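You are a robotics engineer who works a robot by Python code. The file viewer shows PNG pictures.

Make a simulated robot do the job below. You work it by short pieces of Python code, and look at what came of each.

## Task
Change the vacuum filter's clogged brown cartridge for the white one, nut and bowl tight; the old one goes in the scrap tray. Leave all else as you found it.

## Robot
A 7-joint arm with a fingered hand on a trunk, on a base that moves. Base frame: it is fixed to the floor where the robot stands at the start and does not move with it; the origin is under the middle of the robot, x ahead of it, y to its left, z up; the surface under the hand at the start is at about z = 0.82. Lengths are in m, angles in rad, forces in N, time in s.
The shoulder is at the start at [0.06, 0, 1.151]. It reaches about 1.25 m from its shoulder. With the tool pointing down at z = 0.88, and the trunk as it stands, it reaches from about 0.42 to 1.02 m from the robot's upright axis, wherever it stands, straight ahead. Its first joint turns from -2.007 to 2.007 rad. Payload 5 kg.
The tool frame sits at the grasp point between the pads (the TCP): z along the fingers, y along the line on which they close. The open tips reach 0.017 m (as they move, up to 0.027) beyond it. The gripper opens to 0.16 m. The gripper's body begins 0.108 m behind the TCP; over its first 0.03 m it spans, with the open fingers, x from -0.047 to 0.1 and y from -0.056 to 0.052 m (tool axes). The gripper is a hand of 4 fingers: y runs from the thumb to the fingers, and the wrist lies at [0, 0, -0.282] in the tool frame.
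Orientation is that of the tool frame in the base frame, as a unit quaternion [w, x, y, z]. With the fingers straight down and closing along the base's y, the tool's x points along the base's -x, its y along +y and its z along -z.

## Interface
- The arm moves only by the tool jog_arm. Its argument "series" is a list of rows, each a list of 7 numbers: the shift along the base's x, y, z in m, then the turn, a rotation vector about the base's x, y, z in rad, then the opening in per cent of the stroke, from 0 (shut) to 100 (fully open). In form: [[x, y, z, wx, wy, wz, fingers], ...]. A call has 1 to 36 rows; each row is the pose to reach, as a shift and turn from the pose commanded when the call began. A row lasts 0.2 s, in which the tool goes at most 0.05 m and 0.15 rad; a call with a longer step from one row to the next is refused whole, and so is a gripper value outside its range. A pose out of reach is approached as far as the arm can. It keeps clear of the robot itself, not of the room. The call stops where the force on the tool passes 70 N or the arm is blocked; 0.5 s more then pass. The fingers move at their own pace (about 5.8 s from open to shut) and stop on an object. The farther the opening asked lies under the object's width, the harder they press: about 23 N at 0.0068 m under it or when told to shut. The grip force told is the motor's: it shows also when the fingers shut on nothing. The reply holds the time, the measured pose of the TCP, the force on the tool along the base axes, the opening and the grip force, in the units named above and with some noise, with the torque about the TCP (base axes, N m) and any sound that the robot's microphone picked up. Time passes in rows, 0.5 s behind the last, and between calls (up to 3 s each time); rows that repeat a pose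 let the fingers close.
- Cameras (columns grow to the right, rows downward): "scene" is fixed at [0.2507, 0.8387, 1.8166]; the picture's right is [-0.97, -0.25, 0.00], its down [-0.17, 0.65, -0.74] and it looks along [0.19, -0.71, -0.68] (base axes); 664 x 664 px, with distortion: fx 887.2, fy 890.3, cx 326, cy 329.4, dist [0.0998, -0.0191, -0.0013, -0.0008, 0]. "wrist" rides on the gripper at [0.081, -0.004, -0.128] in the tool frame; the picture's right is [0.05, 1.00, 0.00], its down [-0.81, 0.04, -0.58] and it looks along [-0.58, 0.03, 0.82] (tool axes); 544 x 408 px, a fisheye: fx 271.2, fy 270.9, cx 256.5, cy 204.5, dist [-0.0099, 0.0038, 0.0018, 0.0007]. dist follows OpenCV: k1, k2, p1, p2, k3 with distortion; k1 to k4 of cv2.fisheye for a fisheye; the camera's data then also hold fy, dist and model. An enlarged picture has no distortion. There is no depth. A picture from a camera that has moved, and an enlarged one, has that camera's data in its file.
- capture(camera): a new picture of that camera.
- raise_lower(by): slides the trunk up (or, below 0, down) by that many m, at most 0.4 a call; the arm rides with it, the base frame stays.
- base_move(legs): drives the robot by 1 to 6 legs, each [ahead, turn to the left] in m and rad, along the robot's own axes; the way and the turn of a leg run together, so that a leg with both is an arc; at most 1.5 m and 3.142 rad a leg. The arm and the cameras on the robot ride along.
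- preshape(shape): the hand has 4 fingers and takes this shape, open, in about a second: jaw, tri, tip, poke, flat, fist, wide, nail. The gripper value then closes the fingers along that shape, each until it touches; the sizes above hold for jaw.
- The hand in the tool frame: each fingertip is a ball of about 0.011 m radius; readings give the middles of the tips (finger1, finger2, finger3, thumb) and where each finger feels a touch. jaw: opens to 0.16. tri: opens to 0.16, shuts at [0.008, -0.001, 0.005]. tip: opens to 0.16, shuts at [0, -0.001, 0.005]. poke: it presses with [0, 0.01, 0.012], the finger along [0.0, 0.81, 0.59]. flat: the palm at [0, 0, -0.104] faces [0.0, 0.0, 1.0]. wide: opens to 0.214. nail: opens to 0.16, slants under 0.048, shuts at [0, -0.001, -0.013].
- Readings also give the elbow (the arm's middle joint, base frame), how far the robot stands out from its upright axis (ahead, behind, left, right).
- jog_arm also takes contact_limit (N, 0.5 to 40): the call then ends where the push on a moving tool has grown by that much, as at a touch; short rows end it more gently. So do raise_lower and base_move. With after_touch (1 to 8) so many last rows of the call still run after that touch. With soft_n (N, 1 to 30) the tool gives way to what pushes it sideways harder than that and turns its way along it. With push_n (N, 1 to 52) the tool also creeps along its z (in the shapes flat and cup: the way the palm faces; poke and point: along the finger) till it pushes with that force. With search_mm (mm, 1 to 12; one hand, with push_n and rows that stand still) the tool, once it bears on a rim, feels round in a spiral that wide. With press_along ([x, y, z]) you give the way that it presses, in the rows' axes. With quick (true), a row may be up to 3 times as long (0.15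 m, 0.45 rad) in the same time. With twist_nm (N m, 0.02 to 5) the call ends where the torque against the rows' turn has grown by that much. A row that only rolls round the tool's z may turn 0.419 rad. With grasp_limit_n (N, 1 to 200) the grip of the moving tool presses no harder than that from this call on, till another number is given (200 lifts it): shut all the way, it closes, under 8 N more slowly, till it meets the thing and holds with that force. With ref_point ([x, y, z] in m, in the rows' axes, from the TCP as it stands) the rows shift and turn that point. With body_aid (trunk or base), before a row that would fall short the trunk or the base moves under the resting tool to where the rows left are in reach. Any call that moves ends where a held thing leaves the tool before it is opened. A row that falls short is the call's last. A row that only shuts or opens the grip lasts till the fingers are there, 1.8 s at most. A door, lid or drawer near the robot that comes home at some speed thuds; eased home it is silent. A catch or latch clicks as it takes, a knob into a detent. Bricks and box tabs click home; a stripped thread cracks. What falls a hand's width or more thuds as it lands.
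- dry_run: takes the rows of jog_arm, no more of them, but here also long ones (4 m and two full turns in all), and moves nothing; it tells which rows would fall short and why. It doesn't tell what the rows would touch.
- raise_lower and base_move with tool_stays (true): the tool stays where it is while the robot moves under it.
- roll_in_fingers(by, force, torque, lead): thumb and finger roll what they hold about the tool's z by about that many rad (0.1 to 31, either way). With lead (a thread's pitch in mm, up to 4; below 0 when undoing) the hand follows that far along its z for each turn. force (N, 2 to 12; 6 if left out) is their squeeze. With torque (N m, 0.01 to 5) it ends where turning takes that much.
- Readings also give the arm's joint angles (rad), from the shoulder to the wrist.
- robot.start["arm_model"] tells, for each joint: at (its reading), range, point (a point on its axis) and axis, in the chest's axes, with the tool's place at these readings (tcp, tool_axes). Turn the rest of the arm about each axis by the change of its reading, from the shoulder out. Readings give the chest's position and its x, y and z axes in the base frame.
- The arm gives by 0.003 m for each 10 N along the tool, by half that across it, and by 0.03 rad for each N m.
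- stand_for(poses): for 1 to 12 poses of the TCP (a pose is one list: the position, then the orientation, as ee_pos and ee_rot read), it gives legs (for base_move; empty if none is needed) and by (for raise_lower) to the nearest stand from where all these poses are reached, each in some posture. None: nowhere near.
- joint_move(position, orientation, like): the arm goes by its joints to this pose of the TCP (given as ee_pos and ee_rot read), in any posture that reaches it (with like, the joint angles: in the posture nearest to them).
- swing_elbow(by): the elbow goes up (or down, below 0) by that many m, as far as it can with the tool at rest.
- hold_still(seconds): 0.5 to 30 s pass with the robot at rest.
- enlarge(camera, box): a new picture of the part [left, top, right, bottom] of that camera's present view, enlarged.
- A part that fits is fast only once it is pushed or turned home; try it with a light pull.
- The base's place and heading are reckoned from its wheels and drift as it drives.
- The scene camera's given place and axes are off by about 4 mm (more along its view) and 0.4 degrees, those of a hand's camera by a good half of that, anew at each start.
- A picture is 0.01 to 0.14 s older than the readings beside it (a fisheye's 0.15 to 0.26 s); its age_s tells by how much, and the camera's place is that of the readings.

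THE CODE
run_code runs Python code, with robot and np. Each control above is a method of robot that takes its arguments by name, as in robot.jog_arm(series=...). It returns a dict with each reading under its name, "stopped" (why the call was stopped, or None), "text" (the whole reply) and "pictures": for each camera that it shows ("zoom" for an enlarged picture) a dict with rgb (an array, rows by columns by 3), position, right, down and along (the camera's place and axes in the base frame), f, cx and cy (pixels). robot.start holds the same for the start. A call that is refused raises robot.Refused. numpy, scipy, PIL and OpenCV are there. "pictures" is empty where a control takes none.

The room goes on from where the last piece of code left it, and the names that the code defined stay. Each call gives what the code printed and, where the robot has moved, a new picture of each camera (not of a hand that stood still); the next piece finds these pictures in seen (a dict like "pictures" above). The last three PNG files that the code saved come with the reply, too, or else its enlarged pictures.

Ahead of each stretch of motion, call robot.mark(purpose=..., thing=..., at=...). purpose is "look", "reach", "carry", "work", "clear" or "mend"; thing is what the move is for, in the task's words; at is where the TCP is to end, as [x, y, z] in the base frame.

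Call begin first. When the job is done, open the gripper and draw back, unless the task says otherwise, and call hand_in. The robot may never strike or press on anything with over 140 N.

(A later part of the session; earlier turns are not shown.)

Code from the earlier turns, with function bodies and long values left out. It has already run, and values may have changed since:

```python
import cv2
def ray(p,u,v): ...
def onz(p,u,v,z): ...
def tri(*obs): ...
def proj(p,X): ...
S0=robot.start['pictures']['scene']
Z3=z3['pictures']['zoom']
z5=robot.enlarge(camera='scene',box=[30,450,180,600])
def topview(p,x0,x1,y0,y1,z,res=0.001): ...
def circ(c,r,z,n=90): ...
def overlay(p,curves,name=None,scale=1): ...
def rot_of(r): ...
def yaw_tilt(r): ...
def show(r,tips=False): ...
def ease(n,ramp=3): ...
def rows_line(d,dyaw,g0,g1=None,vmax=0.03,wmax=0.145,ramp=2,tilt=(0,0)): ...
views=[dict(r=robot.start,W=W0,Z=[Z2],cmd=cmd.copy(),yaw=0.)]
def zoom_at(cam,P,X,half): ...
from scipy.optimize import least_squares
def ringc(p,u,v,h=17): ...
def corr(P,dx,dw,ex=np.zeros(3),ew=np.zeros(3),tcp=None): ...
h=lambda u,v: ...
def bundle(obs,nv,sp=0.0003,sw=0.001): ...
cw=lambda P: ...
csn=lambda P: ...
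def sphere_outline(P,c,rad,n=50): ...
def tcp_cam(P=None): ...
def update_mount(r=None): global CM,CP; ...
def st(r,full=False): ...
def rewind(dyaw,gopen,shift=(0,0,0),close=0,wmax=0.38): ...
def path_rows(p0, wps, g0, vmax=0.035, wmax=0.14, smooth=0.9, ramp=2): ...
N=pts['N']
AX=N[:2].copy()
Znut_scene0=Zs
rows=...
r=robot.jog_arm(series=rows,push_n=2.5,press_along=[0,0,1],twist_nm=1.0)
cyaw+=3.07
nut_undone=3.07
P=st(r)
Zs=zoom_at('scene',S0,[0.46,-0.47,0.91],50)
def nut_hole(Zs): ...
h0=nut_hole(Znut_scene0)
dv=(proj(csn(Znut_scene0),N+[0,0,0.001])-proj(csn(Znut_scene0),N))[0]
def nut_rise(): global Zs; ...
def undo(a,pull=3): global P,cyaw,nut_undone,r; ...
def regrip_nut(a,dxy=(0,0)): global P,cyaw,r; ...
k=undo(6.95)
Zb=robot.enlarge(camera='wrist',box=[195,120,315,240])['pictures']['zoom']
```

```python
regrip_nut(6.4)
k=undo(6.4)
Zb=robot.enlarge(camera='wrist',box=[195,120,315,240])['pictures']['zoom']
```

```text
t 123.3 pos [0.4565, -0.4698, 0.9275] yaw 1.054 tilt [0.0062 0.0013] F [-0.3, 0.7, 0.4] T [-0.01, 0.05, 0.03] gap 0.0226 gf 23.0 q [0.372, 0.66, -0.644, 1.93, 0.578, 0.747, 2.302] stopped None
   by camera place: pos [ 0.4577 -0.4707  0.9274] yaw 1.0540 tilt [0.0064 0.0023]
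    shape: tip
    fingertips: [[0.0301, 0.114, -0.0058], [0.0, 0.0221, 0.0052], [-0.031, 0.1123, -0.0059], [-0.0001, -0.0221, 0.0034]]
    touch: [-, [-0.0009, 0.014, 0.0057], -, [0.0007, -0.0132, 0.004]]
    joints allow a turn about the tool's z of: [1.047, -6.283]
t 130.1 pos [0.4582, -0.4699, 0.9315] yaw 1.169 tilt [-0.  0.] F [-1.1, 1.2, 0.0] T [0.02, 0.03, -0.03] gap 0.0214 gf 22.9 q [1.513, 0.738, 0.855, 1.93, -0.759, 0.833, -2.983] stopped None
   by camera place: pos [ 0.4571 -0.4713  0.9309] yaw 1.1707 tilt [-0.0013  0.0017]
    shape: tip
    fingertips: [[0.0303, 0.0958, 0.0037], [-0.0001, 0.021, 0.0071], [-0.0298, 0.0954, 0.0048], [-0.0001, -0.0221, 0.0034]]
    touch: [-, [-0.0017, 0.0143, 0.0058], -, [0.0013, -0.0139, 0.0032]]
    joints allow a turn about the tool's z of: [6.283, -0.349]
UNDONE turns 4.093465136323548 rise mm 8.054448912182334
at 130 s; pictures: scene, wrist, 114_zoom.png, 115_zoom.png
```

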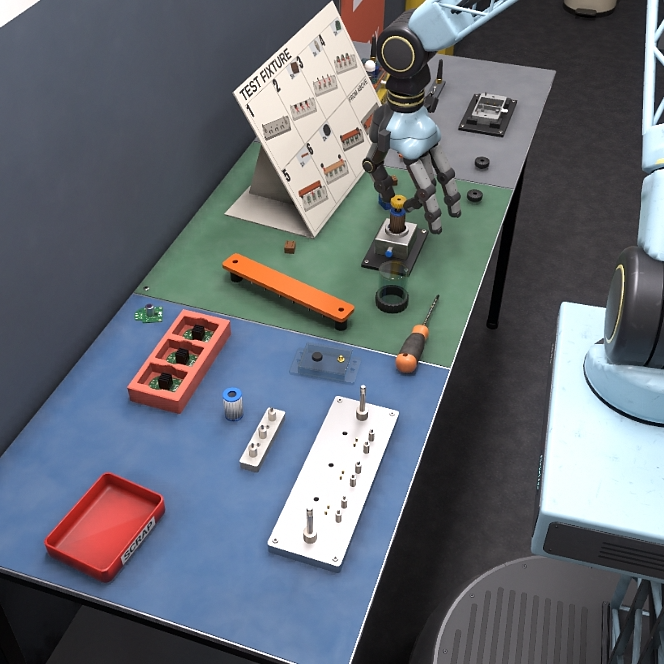

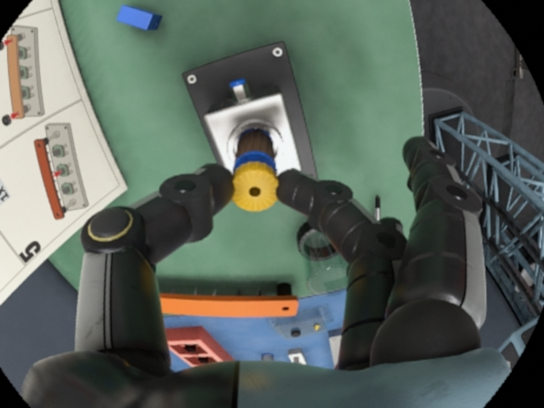

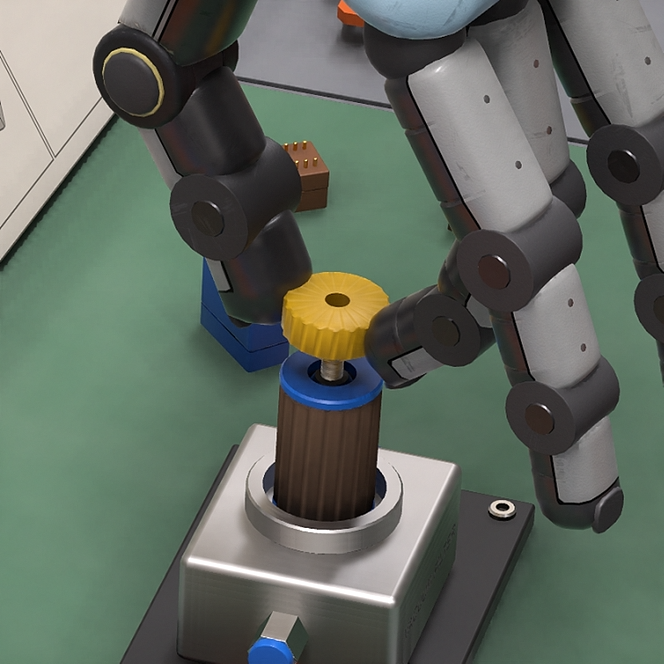

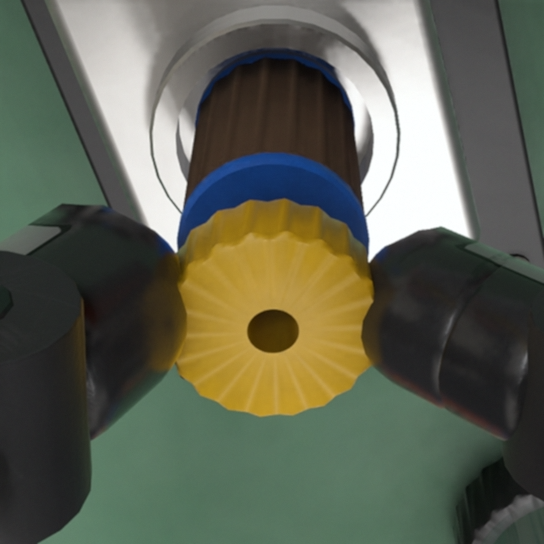

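```python
Znut_held0=Zb;Pnut_held0=P
NUT=np.array([0.378,-0.578])
robot.mark(purpose='carry',thing='filter nut',at=[*NUT,0.84])
p0=tcp_cam(P)[0]
rows=path_rows(p0,[(*AX,0.96,0,0,0.012),(0.40,-0.545,0.95,-0.12,0,0.025),(*NUT,0.90,-0.17,0,0.022),(*NUT,0.85,-0.17,0,0.016)],0)
r=robot.jog_arm(series=rows);cyaw-=0.17
P=st(r)
if not r['stopped']:
    r=robot.jog_arm(series=[[0,0,-0.002*(i+1),0,0,0,0] for i in range(9)],contact_limit=4)
    P=st(r)
Zs=zoom_at('scene',S0,[*NUT,0.84],50)
Zb=robot.enlarge(camera='wrist',box=[195,120,315,240])['pictures']['zoom']
Zs4=zoom_at('scene',S0,[0.46,-0.47,0.89],50)
```

```text
t 133.7 pos [0.3777, -0.5766, 0.8504] yaw 1.002 tilt [-0.001   0.0018] F [-0.1, 1.0, 0.9] T [0.01, 0.04, 0.01] gap 0.0214 gf 22.7 q [1.628, 0.909, 0.778, 1.82, -0.885, 0.803, -2.951] stopped None
   by camera place: pos [ 0.3781 -0.5758  0.8508] yaw 1.0021 tilt [-0.0016  0.0016]
    shape: tip
    fingertips: [[0.0303, 0.0958, 0.0037], [-0.0001, 0.021, 0.0071], [-0.0298, 0.0954, 0.0048], [-0.0001, -0.0221, 0.0034]]
    touch: [-, [-0.0007, 0.0144, 0.0058], -, [0.0013, -0.0123, 0.0038]]
    joints allow a turn about the tool's z of: [6.283, -0.175]
t 135.8 pos [0.3777, -0.5766, 0.8377] yaw 1.002 tilt [-0.001   0.0018] F [-0.7, -0.2, 0.8] T [0.02, -0.02, 0.0] gap 0.0213 gf 22.7 q [1.618, 0.925, 0.763, 1.817, -0.899, 0.787, -2.944] stopped stopped in row 8: the force on the tool changed by as much as was asked; the commanded pose now lies on the row's line, as far along as the tool got
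   by camera place: pos [ 0.3783 -0.5777  0.8379] yaw 0.9994 tilt [-0.0025  0.0034]
    shape: tip
    fingertips: [[0.0303, 0.0958, 0.0037], [-0.0001, 0.021, 0.0071], [-0.0298, 0.0954, 0.0048], [-0.0001, -0.0221, 0.0034]]
    touch: [-, [-0.0014, 0.0139, 0.0074], -, [0.0011, -0.0126, 0.0036]]
    joints allow a turn about the tool's z of: [6.283, -0.175]
    stopped in row 8: the force on the tool changed by as much as was asked; the commanded pose now lies on the row's line, as far along as the tool got
at 136 s; pictures: scene, wrist, 121_zoom.png, 122_zoom.png, 123_zoom.png
```

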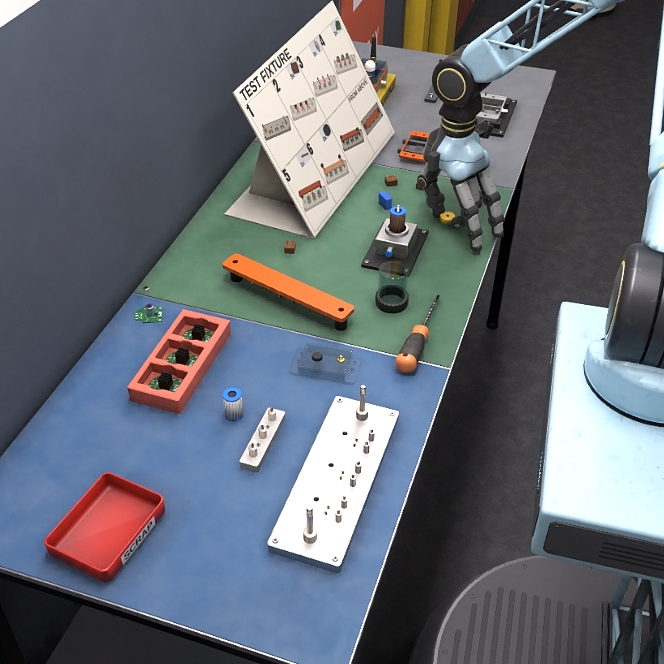

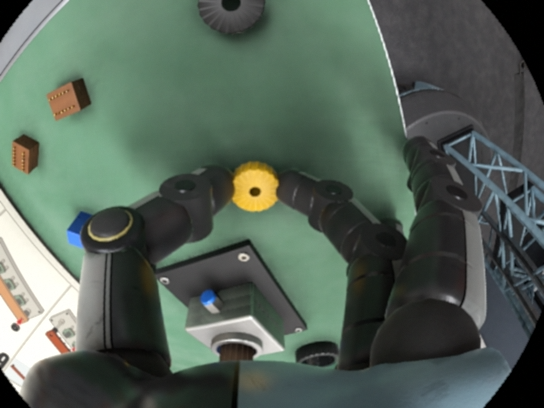

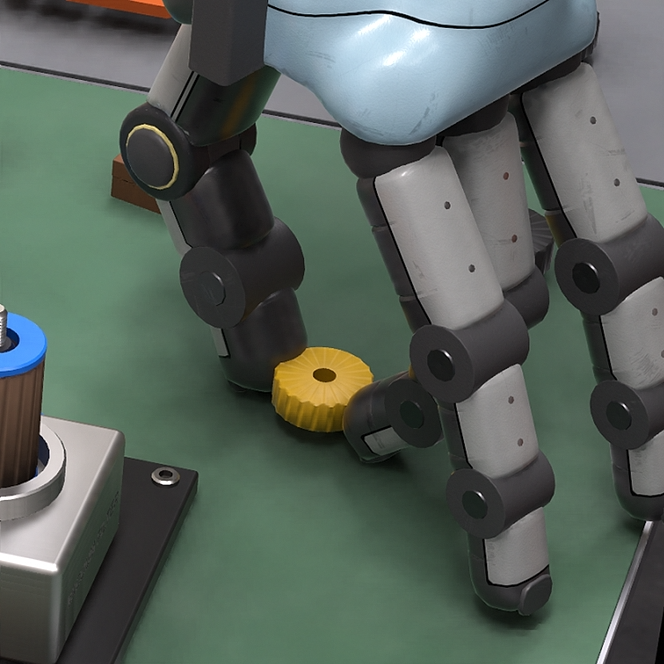

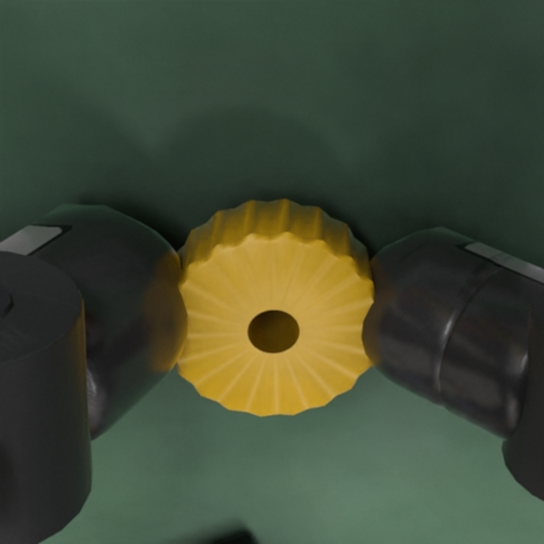

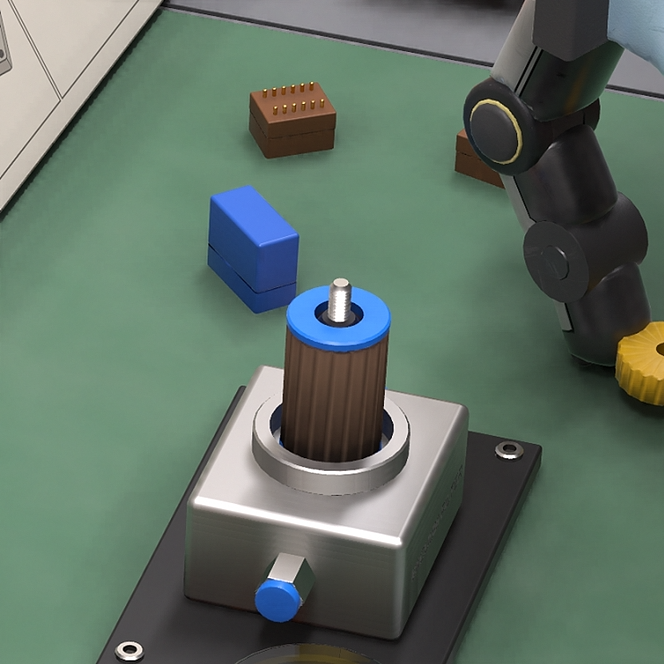

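```python
robot.mark(purpose='clear',thing='filter nut',at=[*NUT,0.84])
r=robot.jog_arm(series=[[0,0,0,0,0,0,17],[0,0,0,0,0,0,28]])
P=st(r)
Zn=robot.enlarge(camera='wrist',box=[195,120,315,240])['pictures']['zoom']
robot.mark(purpose='reach',thing='clogged brown cartridge',at=[*AX,0.902])
p0=tcp_cam(P)[0]
rows=path_rows(p0,[(*NUT,0.90,0,30,0.022),(0.40,-0.545,0.955,-0.15,30,0.025),(*AX,0.955,-0.45,30,0.022),(*AX,0.902,-0.5,27,0.014)],28)
r=robot.jog_arm(series=rows);cyaw-=0.5
P=st(r)
Zs=zoom_at('scene',S0,[0.43,-0.5,0.88],55)
Zb=robot.enlarge(camera='wrist',box=[195,120,315,240])['pictures']['zoom']
Z5=z5['pictures']['zoom']
ZT=0.823
print('tray rim',[onz(csn(Z5),*uv,ZT+0.025) for uv in [(335,95),(592,207),(335,540),(60,418)]])
print('tray foot',onz(csn(Z5),337,590,ZT))
print('white',onz(csn(Z3),325,393,ZT),[onz(csn(Z3),314,265,ZT+h_) for h_ in (0.04,0.043,0.046)])
```

```text
t 137.5 pos [0.3778, -0.5766, 0.8378] yaw 1.002 tilt [-0.0027  0.0008] F [-0.1, -0.1, 0.8] T [0.01, 0.01, 0.0] gap 0.0523 gf 22.5 q [1.62, 0.925, 0.763, 1.819, -0.899, 0.785, -2.944] stopped None
   by camera place: pos [ 0.3782 -0.5776  0.8376] yaw 0.9994 tilt [-0.0031  0.0024]
    mean force: [0.53, -0.43, 1.4]
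    shape: tip
    fingertips: [[0.03, 0.1216, -0.0108], [0.0, 0.0384, 0.0056], [-0.0295, 0.122, -0.0138], [0.0001, -0.0367, 0.0043]]
    joints allow a turn about the tool's z of: [6.283, -0.175]
t 141.4 pos [0.4568, -0.4691, 0.9024] yaw 0.499 tilt [ 0.0005 -0.0019] F [-0.6, -0.6, 0.0] T [-0.01, 0.0, 0.02] gap 0.0445 gf 0.0 q [1.429, 0.735, 0.73, 1.941, -0.714, 0.745, -2.346] stopped None
   by camera place: pos [ 0.4564 -0.4687  0.9031] yaw 0.4993 tilt [ 0.002  -0.0021]
    shape: tip
    fingertips: [[0.03, 0.1212, -0.0125], [0.0006, 0.0334, 0.0057], [-0.0297, 0.1249, -0.0156], [0.0003, -0.0343, 0.0045]]
    joints allow a turn about the tool's z of: [6.283, -1.047]
tray rim [array([0.7411, 0.155 , 0.848 ]), array([0.6478, 0.1754, 0.848 ]), array([0.6741, 0.3009, 0.848 ]), array([0.7678, 0.2832, 0.848 ])]
tray foot [0.6775 0.302  0.823 ]
white [ 0.614  -0.0063  0.823 ] [array([ 0.6158, -0.0118,  0.863 ]), array([ 0.6146, -0.0092,  0.866 ]), array([ 0.6135, -0.0065,  0.869 ])]
at 141 s; pictures: scene, wrist, 127_zoom.png, 130_zoom.png, 131_zoom.png
```

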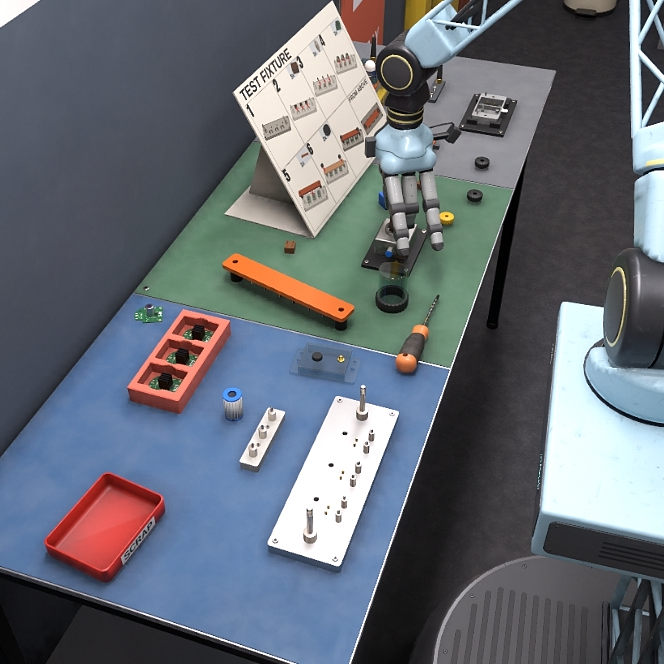

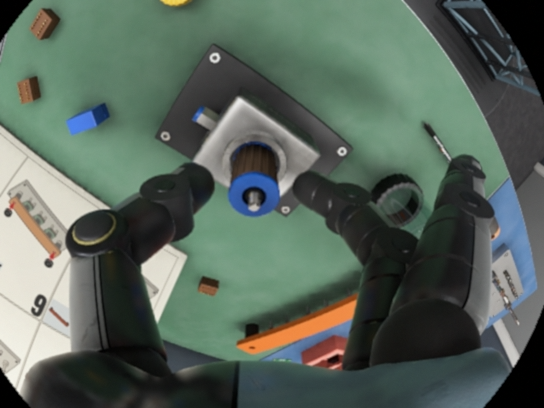

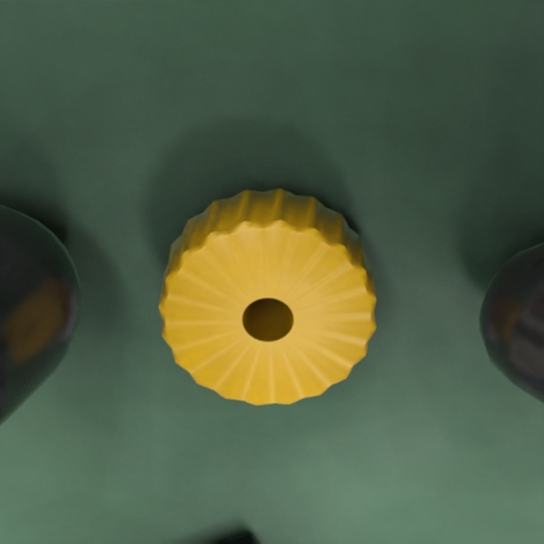

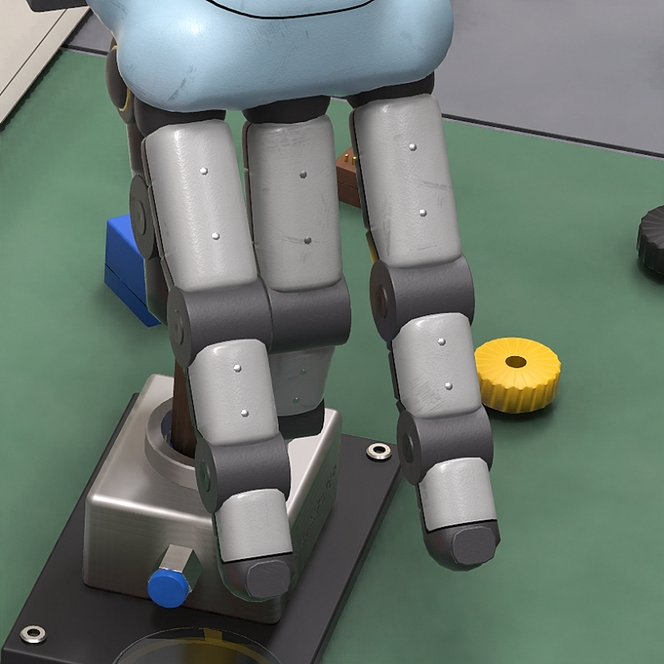

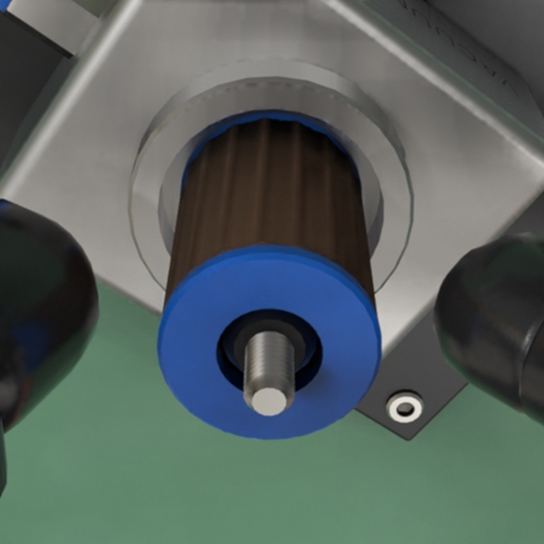

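```python
nut_top,e=tri((cw(Zn),268,320),(csn(Zs),515,361));print('nut top',nut_top,e)
print('stud top',tri((cw(Zb),268.5,401),(csn(Zs4),340.5,282)))
print('cart top',tri((cw(Zb),270,351),(csn(Zs4),339,314)))
Zcart_seated=Zb;Zs_cart_seated=Zs4
r=robot.jog_arm(series=[[0,0,0,0,0,0.08,26],[0,0,0,0,0,0.19,24],[0,0,0,0,0,0.25,23],[0,0,0,0,0,0.25,0]],grasp_limit_n=10);cyaw+=0.25
P=st(r)
robot.mark(purpose='carry',thing='clogged brown cartridge',at=[0.71,0.23,0.866])
if r['finger_gap']>0.018:
    r=robot.jog_arm(series=rows_line([0,0,0.068],0,0,0,vmax=0.006),contact_limit=8)
    P=st(r)
Zs=zoom_at('scene',S0,[0.46,-0.47,0.91],55)
Zb=robot.enlarge(camera='wrist',box=[195,110,315,230])['pictures']['zoom']
```

```text
nut top [ 0.3794 -0.5777  0.8374] [np.float64(0.0009126189097518603), np.float64(0.000912618909751921)]
stud top (array([ 0.4566, -0.4688,  0.9206]), [np.float64(0.0001209922450931654), np.float64(0.00012099224509300435)])
cart top (array([ 0.4565, -0.4688,  0.9103]), [np.float64(0.0001556185557970263), np.float64(0.00015561855579697054)])
t 143.9 pos [0.4575, -0.4674, 0.9038] yaw 0.749 tilt [ 0.0045 -0.0004] F [0.0, 0.1, 0.5] T [0.02, -0.01, 0.05] gap 0.0231 gf 10.3 q [1.463, 0.757, 0.784, 1.939, -0.763, 0.773, -2.557] stopped None
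   by camera place: pos [ 0.4568 -0.4678  0.903 ] yaw 0.7506 tilt [0.0012 0.0013]
    shape: tip
    fingertips: [[0.0302, 0.1112, -0.0047], [0.0, 0.021, 0.006], [-0.0295, 0.109, -0.0026], [-0.0006, -0.0255, 0.0032]]
    touch: [-, [-0.0004, 0.0129, 0.006], -, [0.0024, -0.0154, 0.0033]]
    joints allow a turn about the tool's z of: [6.283, -0.698]
t 147.2 pos [0.4569, -0.4687, 0.971] yaw 0.749 tilt [ 0.0045 -0.0004] F [-0.3, -0.5, -0.1] T [-0.02, -0.01, 0.04] gap 0.023 gf 9.7 q [1.532, 0.677, 0.878, 1.92, -0.675, 0.873, -2.621] stopped None
   by camera place: pos [ 0.4571 -0.469   0.971 ] yaw 0.7482 tilt [ 0.0013 -0.0011]
    shape: tip
    fingertips: [[0.0301, 0.0959, 0.0033], [0.0, 0.021, 0.006], [-0.0294, 0.0955, 0.0042], [0.0003, -0.0238, 0.0038]]
    touch: [-, [0.0004, 0.0128, 0.0062], -, [0.0025, -0.0149, 0.0042]]
    joints allow a turn about the tool's z of: [6.283, -0.698]
at 147 s; pictures: scene, wrist, 137_zoom.png, 138_zoom.png
```

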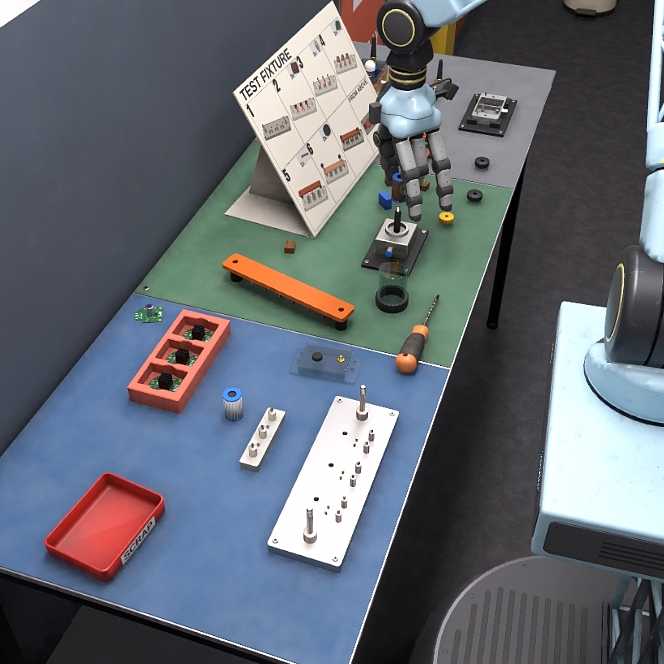

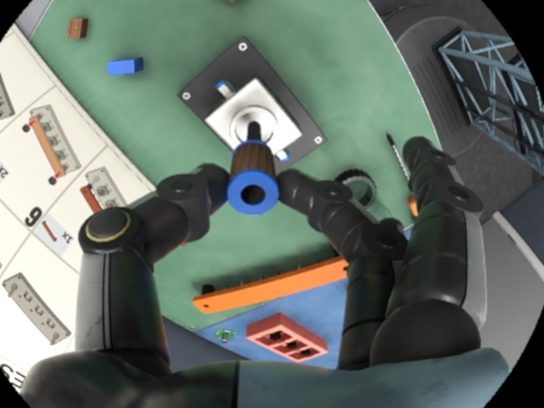

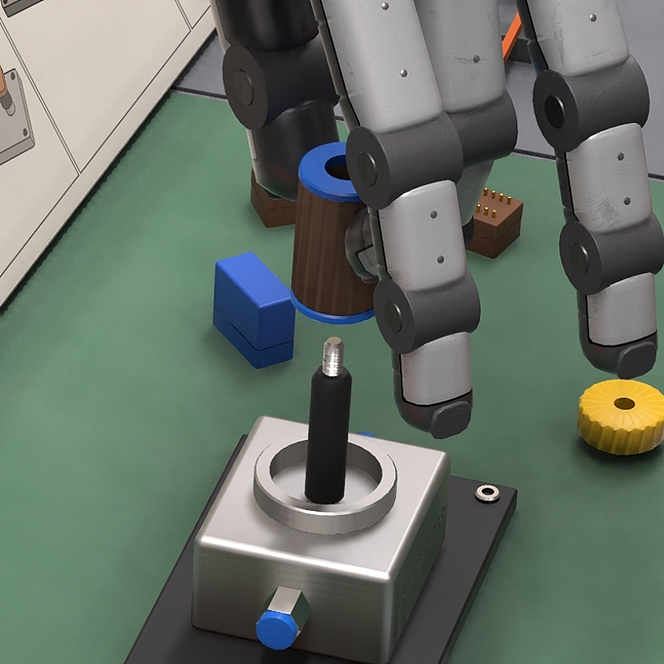

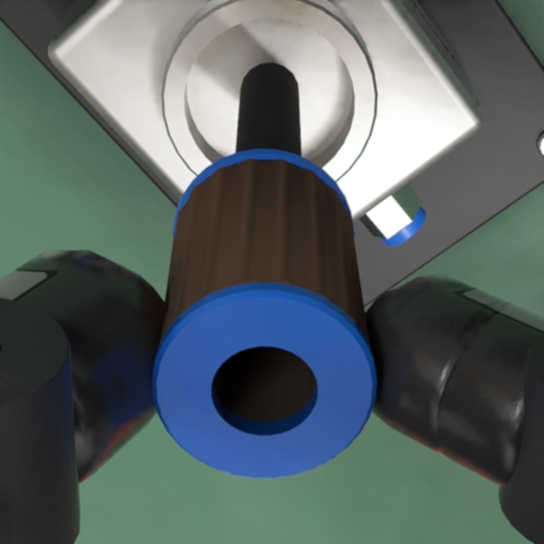

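```python
Zcart_held_old=Zb;Pold=P
p0=tcp_cam(P)[0]
TR=np.array([0.709,0.234])
rows=path_rows(p0,[(0.475,-0.42,0.985,-0.07,0,0.03),(0.69,0.18,0.975,-0.9,0,0.045),(*TR,0.935,-0.95,0,0.03),(*TR,0.877,-0.95,0,0.018)],0)
print(len(rows),robot.dry_run(series=rows)['text'])
r=robot.jog_arm(series=rows);cyaw-=0.95
P=st(r)
if not r['stopped']:
    r=robot.jog_arm(series=[[0,0,-0.0025*(i+1),0,0,0,0] for i in range(9)],contact_limit=2.5)
    P=st(r)
Zs=zoom_at('scene',S0,[*TR,0.86],80)
Zw=zoom_at('wrist',P,[0.614,-0.006,0.85],50)
```

```text
25 every row is in reach
fingertips at the last pose, as now bent (base frame): [[0.698, 0.335, 0.873], [0.713, 0.256, 0.871], [0.757, 0.322, 0.873], [0.704, 0.211, 0.873]]
t 152.5 pos [0.7094, 0.2371, 0.8777] yaw -0.196 tilt [-0.0036  0.0044] F [0.3, -0.9, -1.0] T [0.01, 0.0, 0.0] gap 0.0229 gf 10.1 q [0.052, 0.824, 0.565, 1.723, -0.597, 0.777, -0.567] stopped None
   by camera place: pos [0.7083 0.2377 0.877 ] yaw -0.1978 tilt [-0.003   0.0046]
    shape: tip
    fingertips: [[0.0301, 0.0959, 0.0033], [0.0, 0.021, 0.006], [-0.0294, 0.0955, 0.0042], [0.0003, -0.0238, 0.0038]]
    touch: [-, [0.0003, 0.0126, 0.0062], -, [0.0016, -0.014, 0.0036]]
    joints allow a turn about the tool's z of: [4.887, -2.793]
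t 154.5 pos [0.7085, 0.235, 0.8632] yaw -0.196 tilt [-0.0016  0.0042] F [-0.3, 0.1, 2.2] T [0.01, 0.0, -0.01] gap 0.0229 gf 10.0 q [0.045, 0.841, 0.552, 1.724, -0.607, 0.757, -0.562] stopped stopped in row 8: the force on the tool changed by as much as was asked; the commanded pose now lies on the row's line, as far along as the tool got
   by camera place: pos [0.7098 0.2347 0.864 ] yaw -0.1973 tilt [-0.0015  0.0024]
    shape: tip
    fingertips: [[0.0301, 0.0959, 0.0033], [0.0, 0.021, 0.006], [-0.0294, 0.0955, 0.0042], [0.0003, -0.0238, 0.0038]]
    touch: [-, [0.0, 0.0134, 0.0052], -, [0.0021, -0.0152, 0.0038]]
    joints allow a turn about the tool's z of: [4.887, -2.793]
    stopped in row 8: the force on the tool changed by as much as was asked; the commanded pose now lies on the row's line, as far along as the tool got
at 154 s; pictures: scene, wrist, 145_zoom.png, 146_zoom.png
```

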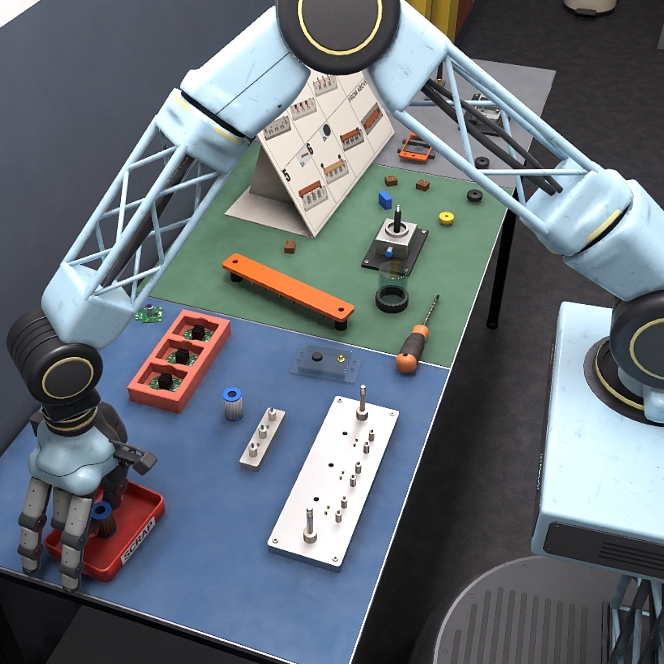

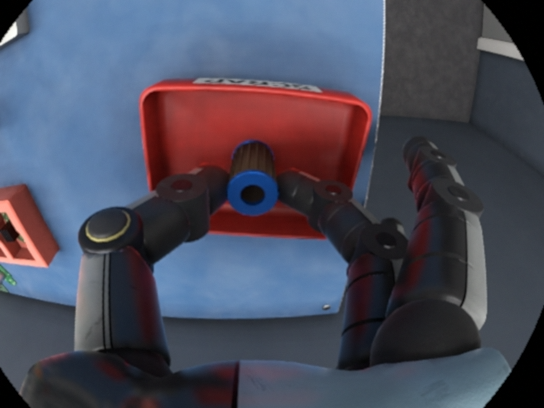

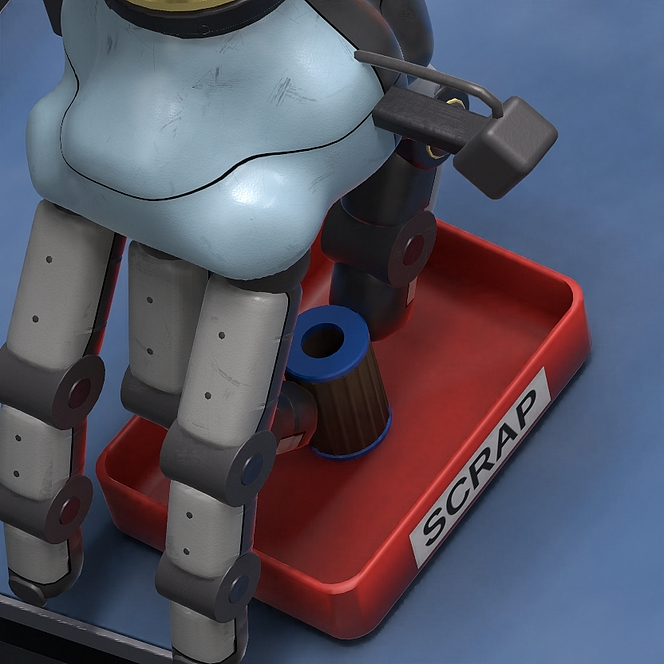

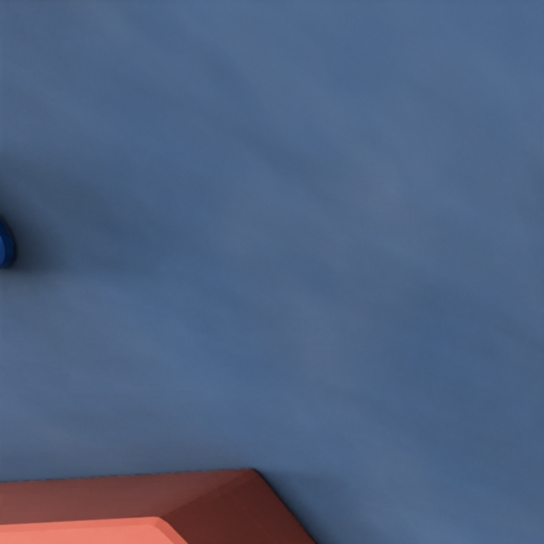

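```python
robot.mark(purpose='clear',thing='clogged brown cartridge',at=[*TR,0.864])
r=robot.jog_arm(series=[[0,0,0,0,0,0,26]]);P=st(r)
WC=np.array([0.6138,-0.0065])
robot.mark(purpose='reach',thing='white cartridge',at=[*WC,0.861])
p0=tcp_cam(P)[0]
rows=path_rows(p0,[(*p0[:2],0.925,0,28,0.02),(0.635,0.045,0.935,-0.1,30,0.04),(*WC,0.90,-0.12,30,0.02)],26)
r=robot.jog_arm(series=rows);cyaw-=0.12
P=st(r)
Zs=zoom_at('scene',S0,[*TR,0.85],80)
Zw=zoom_at('wrist',P,[*WC,0.85],50)
Zs5=zoom_at('scene',S0,[*WC,0.87],60)
```

```text
t 156.2 pos [0.7085, 0.2351, 0.8629] yaw -0.196 tilt [-0.0036  0.0044] F [-0.5, 0.6, 0.8] T [-0.02, -0.02, 0.0] gap 0.0404 gf 0.0 q [0.045, 0.841, 0.552, 1.724, -0.607, 0.757, -0.562] stopped None
   by camera place: pos [0.7097 0.2348 0.8636] yaw -0.1971 tilt [-0.0018  0.0025]
    mean force: [0.11, -0.02, 0.59]
    shape: tip
    fingertips: [[0.0297, 0.124, -0.0142], [0.0003, 0.0315, 0.0078], [-0.0298, 0.1233, -0.0143], [0.0003, -0.0336, 0.0039]]
    joints allow a turn about the tool's z of: [4.887, -2.793]
t 159.7 pos [0.6109, -0.0067, 0.9] yaw -0.319 tilt [-0.0026 -0.0036] F [-0.4, -0.6, -0.3] T [-0.02, -0.04, -0.01] gap 0.0462 gf 0.0 q [0.459, 0.593, 0.545, 2.105, -0.559, 0.581, -0.764] stopped None
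   by camera place: pos [ 0.6116 -0.0063  0.8994] yaw -0.3220 tilt [-0.0024 -0.0028]
    shape: tip
    fingertips: [[0.0303, 0.1244, -0.0157], [-0.0006, 0.0337, 0.0056], [-0.0297, 0.1253, -0.0151], [-0.0005, -0.0356, 0.004]]
    joints allow a turn about the tool's z of: [5.236, -2.793]
at 160 s; pictures: scene, wrist, 152_zoom.png, 153_zoom.png, 154_zoom.png
```

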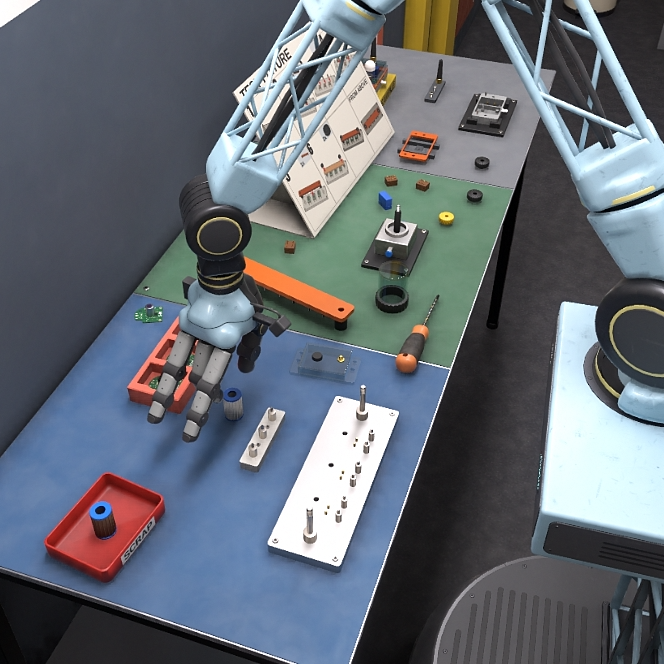

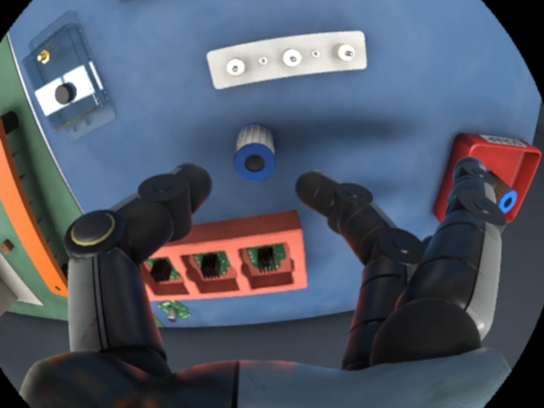

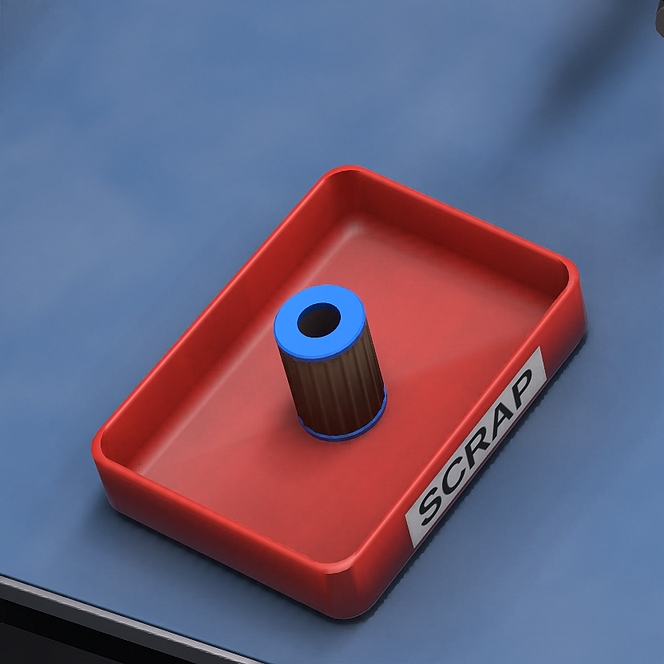

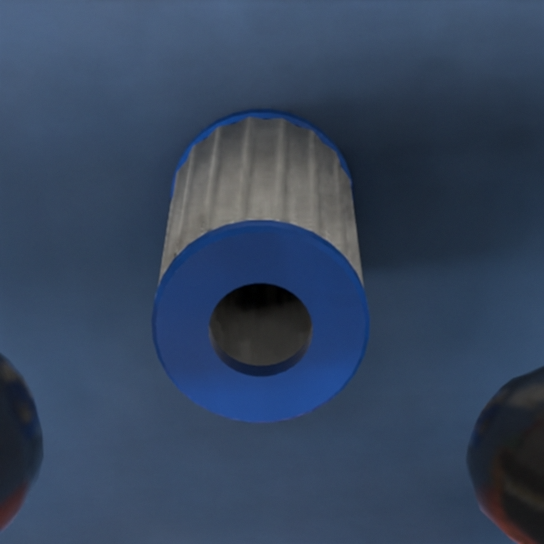

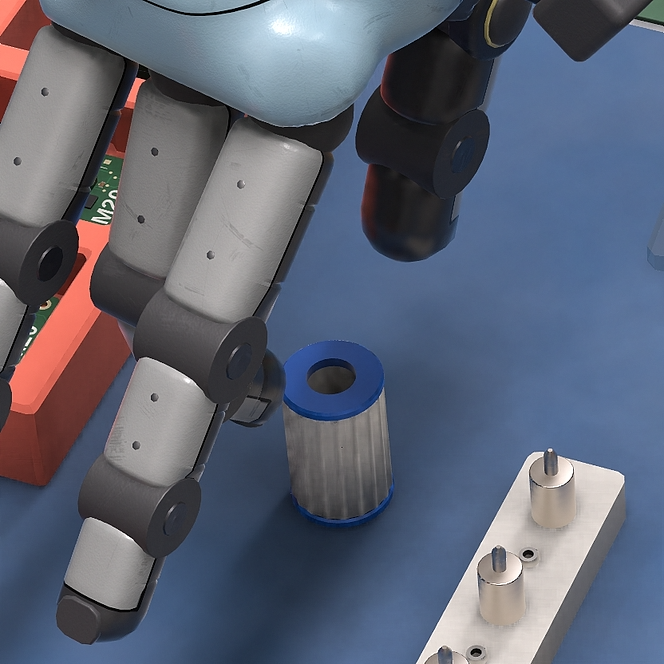

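```python
wt,e=tri((cw(Zw),260.5,328.7),(csn(Zs5),331.5,376));print(wt,e)
p0=0.5*(tcp_cam(P)[0]+np.array([*WC,0.90]))
tgt=np.array([wt[0],wt[1],wt[2]-0.0085])
r=robot.jog_arm(series=rows_line(tgt-p0,0,30,24,vmax=0.009));P=st(r)
Zb=robot.enlarge(camera='wrist',box=[195,110,315,230])['pictures']['zoom']
p,y,t,Rt=tcp_cam(P);print('cartridge top in tool frame',Rt.T@(wt-p))
overlay(cw(Zb),[circ(wt,0.014,wt[2]),circ(wt,0.0065,wt[2],40),circ(wt,0.014,wt[2]-0.045)],'o1.png',1.5);
```

```text
[ 0.6125 -0.0063  0.8683] [np.float64(0.0012577500311028557), np.float64(0.0012577500311028512)]
t 161.6 pos [0.6119, -0.0069, 0.8595] yaw -0.319 tilt [-0.0023 -0.0017] F [0.6, 0.3, 0.5] T [-0.01, 0.0, 0.01] gap 0.0378 gf 0.0 q [0.407, 0.656, 0.48, 2.107, -0.613, 0.515, -0.717] stopped None
   by camera place: pos [ 0.613  -0.0077  0.8596] yaw -0.3202 tilt [-0.0035 -0.003 ]
    shape: tip
    fingertips: [[0.0303, 0.1244, -0.0157], [-0.0007, 0.03, 0.0074], [-0.03, 0.1236, -0.0147], [-0.0001, -0.0331, 0.0051]]
    joints allow a turn about the tool's z of: [5.236, -2.793]
cartridge top in tool frame [ 0.0009  0.0011 -0.0087]
at 162 s; pictures: scene, wrist, o1.png
```

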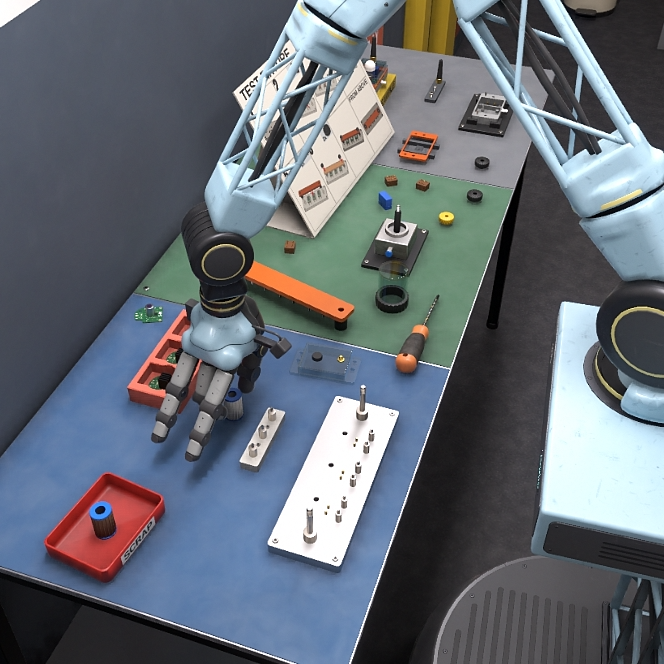

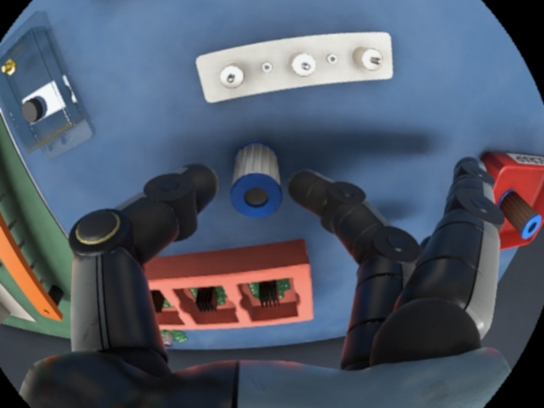

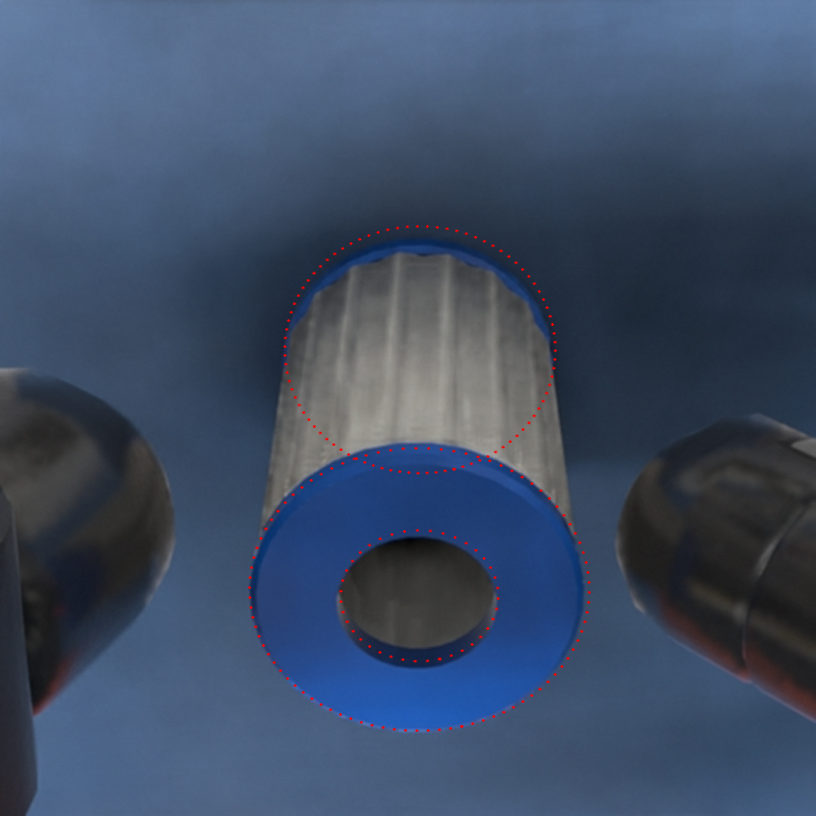

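```python
Zw_before=Zb
r=robot.jog_arm(series=[[0.0003,0.0010,0,0,0,0,23],[0.0005,0.0017,0,0,0,0,22],[0.0005,0.0017,0,0,0,0,0]],grasp_limit_n=10);P=st(r)
Zw_grip=robot.enlarge(camera='wrist',box=[195,110,315,230])['pictures']['zoom']
pgrip=tcp_cam(P)[0]
if r['finger_gap']>0.019 and r['grip_force']>6:
    robot.mark(purpose='carry',thing='white cartridge',at=[*AX,0.9015])
    rows=path_rows(pgrip,[(*pgrip[:2],0.925,0.05,0,0.02),(0.595,-0.07,0.985,0.25,0,0.035),(0.475,-0.43,0.99,1.5,0,0.04),(*AX,0.982,1.67,0,0.02),(*AX,0.968,1.67,0,0.01)],0)
    print(len(rows),robot.dry_run(series=rows)['text'])
    r=robot.jog_arm(series=rows);cyaw+=1.67;P=st(r)
    Zb=robot.enlarge(camera='wrist',box=[195,110,315,230])['pictures']['zoom']
    Zs=zoom_at('scene',S0,[0.46,-0.47,0.92],55)
```

```text
t 163.6 pos [0.6131, -0.0028, 0.8587] yaw -0.319 tilt [-0.0046 -0.0033] F [0.3, -0.3, 0.2] T [0.02, 0.01, -0.02] gap 0.0209 gf 10.4 q [0.403, 0.654, 0.478, 2.105, -0.613, 0.515, -0.714] stopped None
   by camera place: pos [ 0.6124 -0.0044  0.8595] yaw -0.3183 tilt [-0.0036 -0.0031]
    shape: tip
    fingertips: [[0.0303, 0.1068, 0.0002], [-0.0001, 0.0207, 0.0055], [-0.0301, 0.1109, -0.0043], [0.0, -0.0232, 0.0041]]
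    touch: [-, [0.0002, 0.0134, 0.0064], -, [-0.0006, -0.0122, 0.0038]]
    joints allow a turn about the tool's z of: [5.236, -2.793]
22 every row is in reach
fingertips at the last pose, as now bent (base frame): [[0.347, -0.476, 0.968], [0.437, -0.465, 0.962], [0.356, -0.416, 0.972], [0.48, -0.475, 0.964]]
t 168.2 pos [0.4572, -0.4694, 0.9686] yaw 1.347 tilt [ 0.0025 -0.0031] F [0.0, 0.4, -1.0] T [0.0, 0.0, 0.02] gap 0.0202 gf 10.2 q [1.7, 0.881, 1.178, 1.92, -0.962, 1.051, -3.007] stopped None
   by camera place: pos [ 0.4561 -0.47    0.9687] yaw 1.3477 tilt [ 0.0013 -0.0034]
    shape: tip
    fingertips: [[0.0297, 0.1073, -0.0016], [-0.0001, 0.0207, 0.0055], [-0.0309, 0.0955, 0.0048], [0.0, -0.0232, 0.0041]]
    touch: [-, [-0.0001, 0.0131, 0.0059], -, [0.0006, -0.0127, 0.0044]]
    joints allow a turn about the tool's z of: [6.283, -0.175]
at 168 s; pictures: scene, wrist, 162_zoom.png, 166_zoom.png, 167_zoom.png
```

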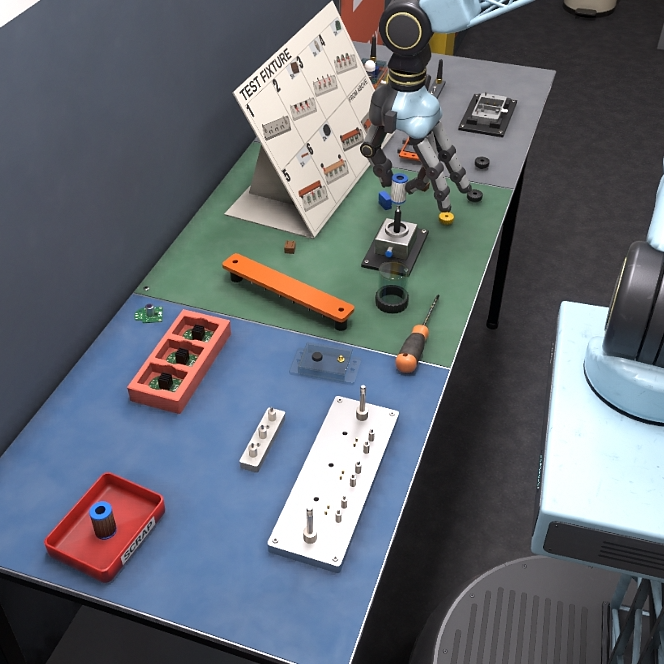

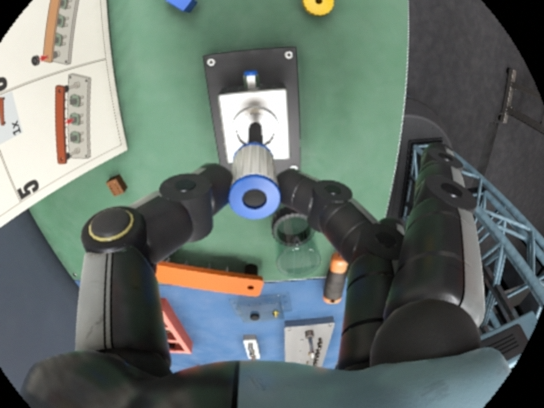

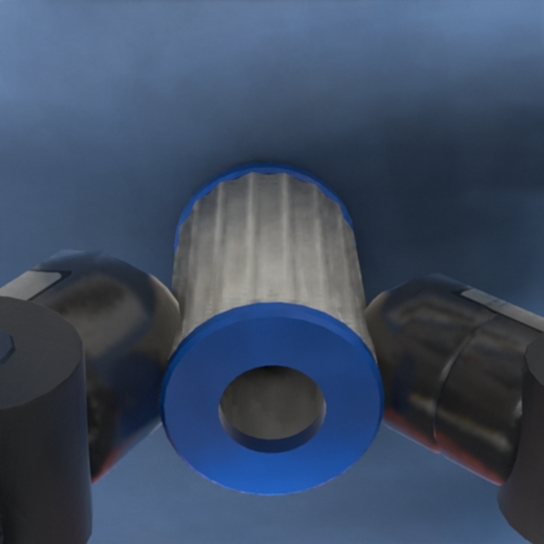

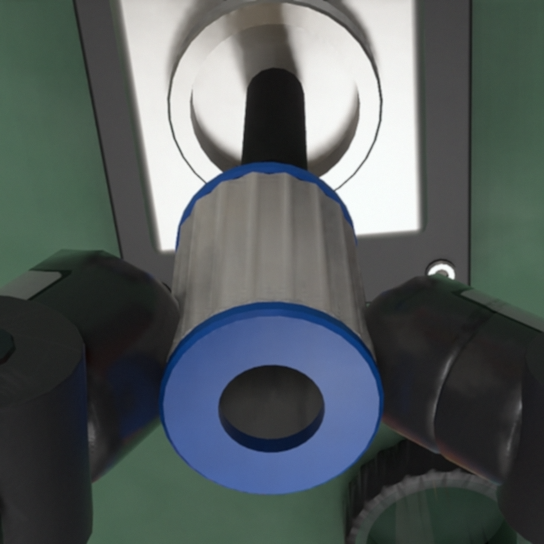

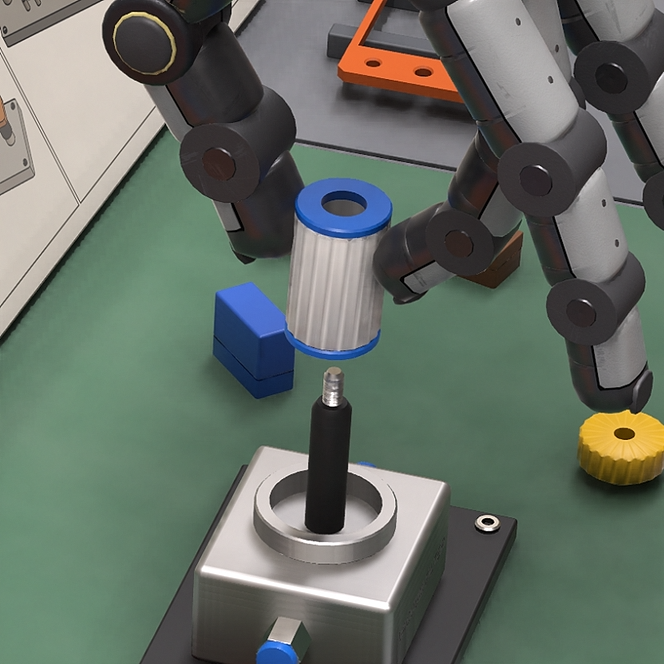

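```python
top,e=tri((cw(Zb),271.5,408),(csn(Zs),343,203.3));print('top',top,e)
def fit_bottom(Zw_,Zs_,w_top,w_mid,s_mid,s_low,x0,rad=0.0139):
    def f(c):
        a=proj(cw(Zw_),circ(c,rad,c[2],360));b=proj(csn(Zs_),circ(c,rad,c[2],360))
        return [a[:,1].min()-w_top,(a[:,0].min()+a[:,0].max())/2-w_mid,(b[:,0].min()+b[:,0].max())/2-s_mid,b[:,1].max()-s_low]
    s=least_squares(f,x0,x_scale=0.001);return s.x,s.fun
bot,e=fit_bottom(Zb,Zs,162,266,333,360,top-[0,0,0.044]);print('bottom',bot,e)
print('stud top on ray',onz(csn(Zs),334,371,0.9206),'AX',AX)
def fit_col(c):
    a=proj(cw(Zb),circ(c,c[3],c[2],360));b=proj(csn(Zs),circ(c,c[3],c[2],360))
    return [a[:,0].min()-169,a[:,0].max()-382,b[:,0].min()-253,b[:,0].max()-397.5,a[:,1].min()-0,b[:,1].min()-461]
s=least_squares(fit_col,[*AX,0.873,0.0215],x_scale=.001);print('collar',s.x,s.fun)
cs=[circ(top,0.0139,top[2]),circ(bot,0.0139,bot[2]),circ(AX,0.0215,0.873),circ(AX,0.006,0.866,30),circ(AX,0.006,0.908,30)]
overlay(cw(Zb),cs,'o1.png',1.5);overlay(csn(Zs),cs,'o2.png',1.5);
```

```text
top [ 0.4566 -0.4693  0.9775] [np.float64(0.0006234495503267964), np.float64(0.0006234495503267263)]
bottom [ 0.4573 -0.4696  0.9329] [ 0.2461 -0.9438  1.8009  0.362 ]
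stud top on ray [ 0.4566 -0.4685  0.9206] AX [ 0.4569 -0.4695]
collar [ 0.4562 -0.4692  0.8726  0.0213] [-2.5179 -0.1814  2.973   1.1515  0.7049  0.9805]
at 168 s; pictures: o1.png, o2.png
```

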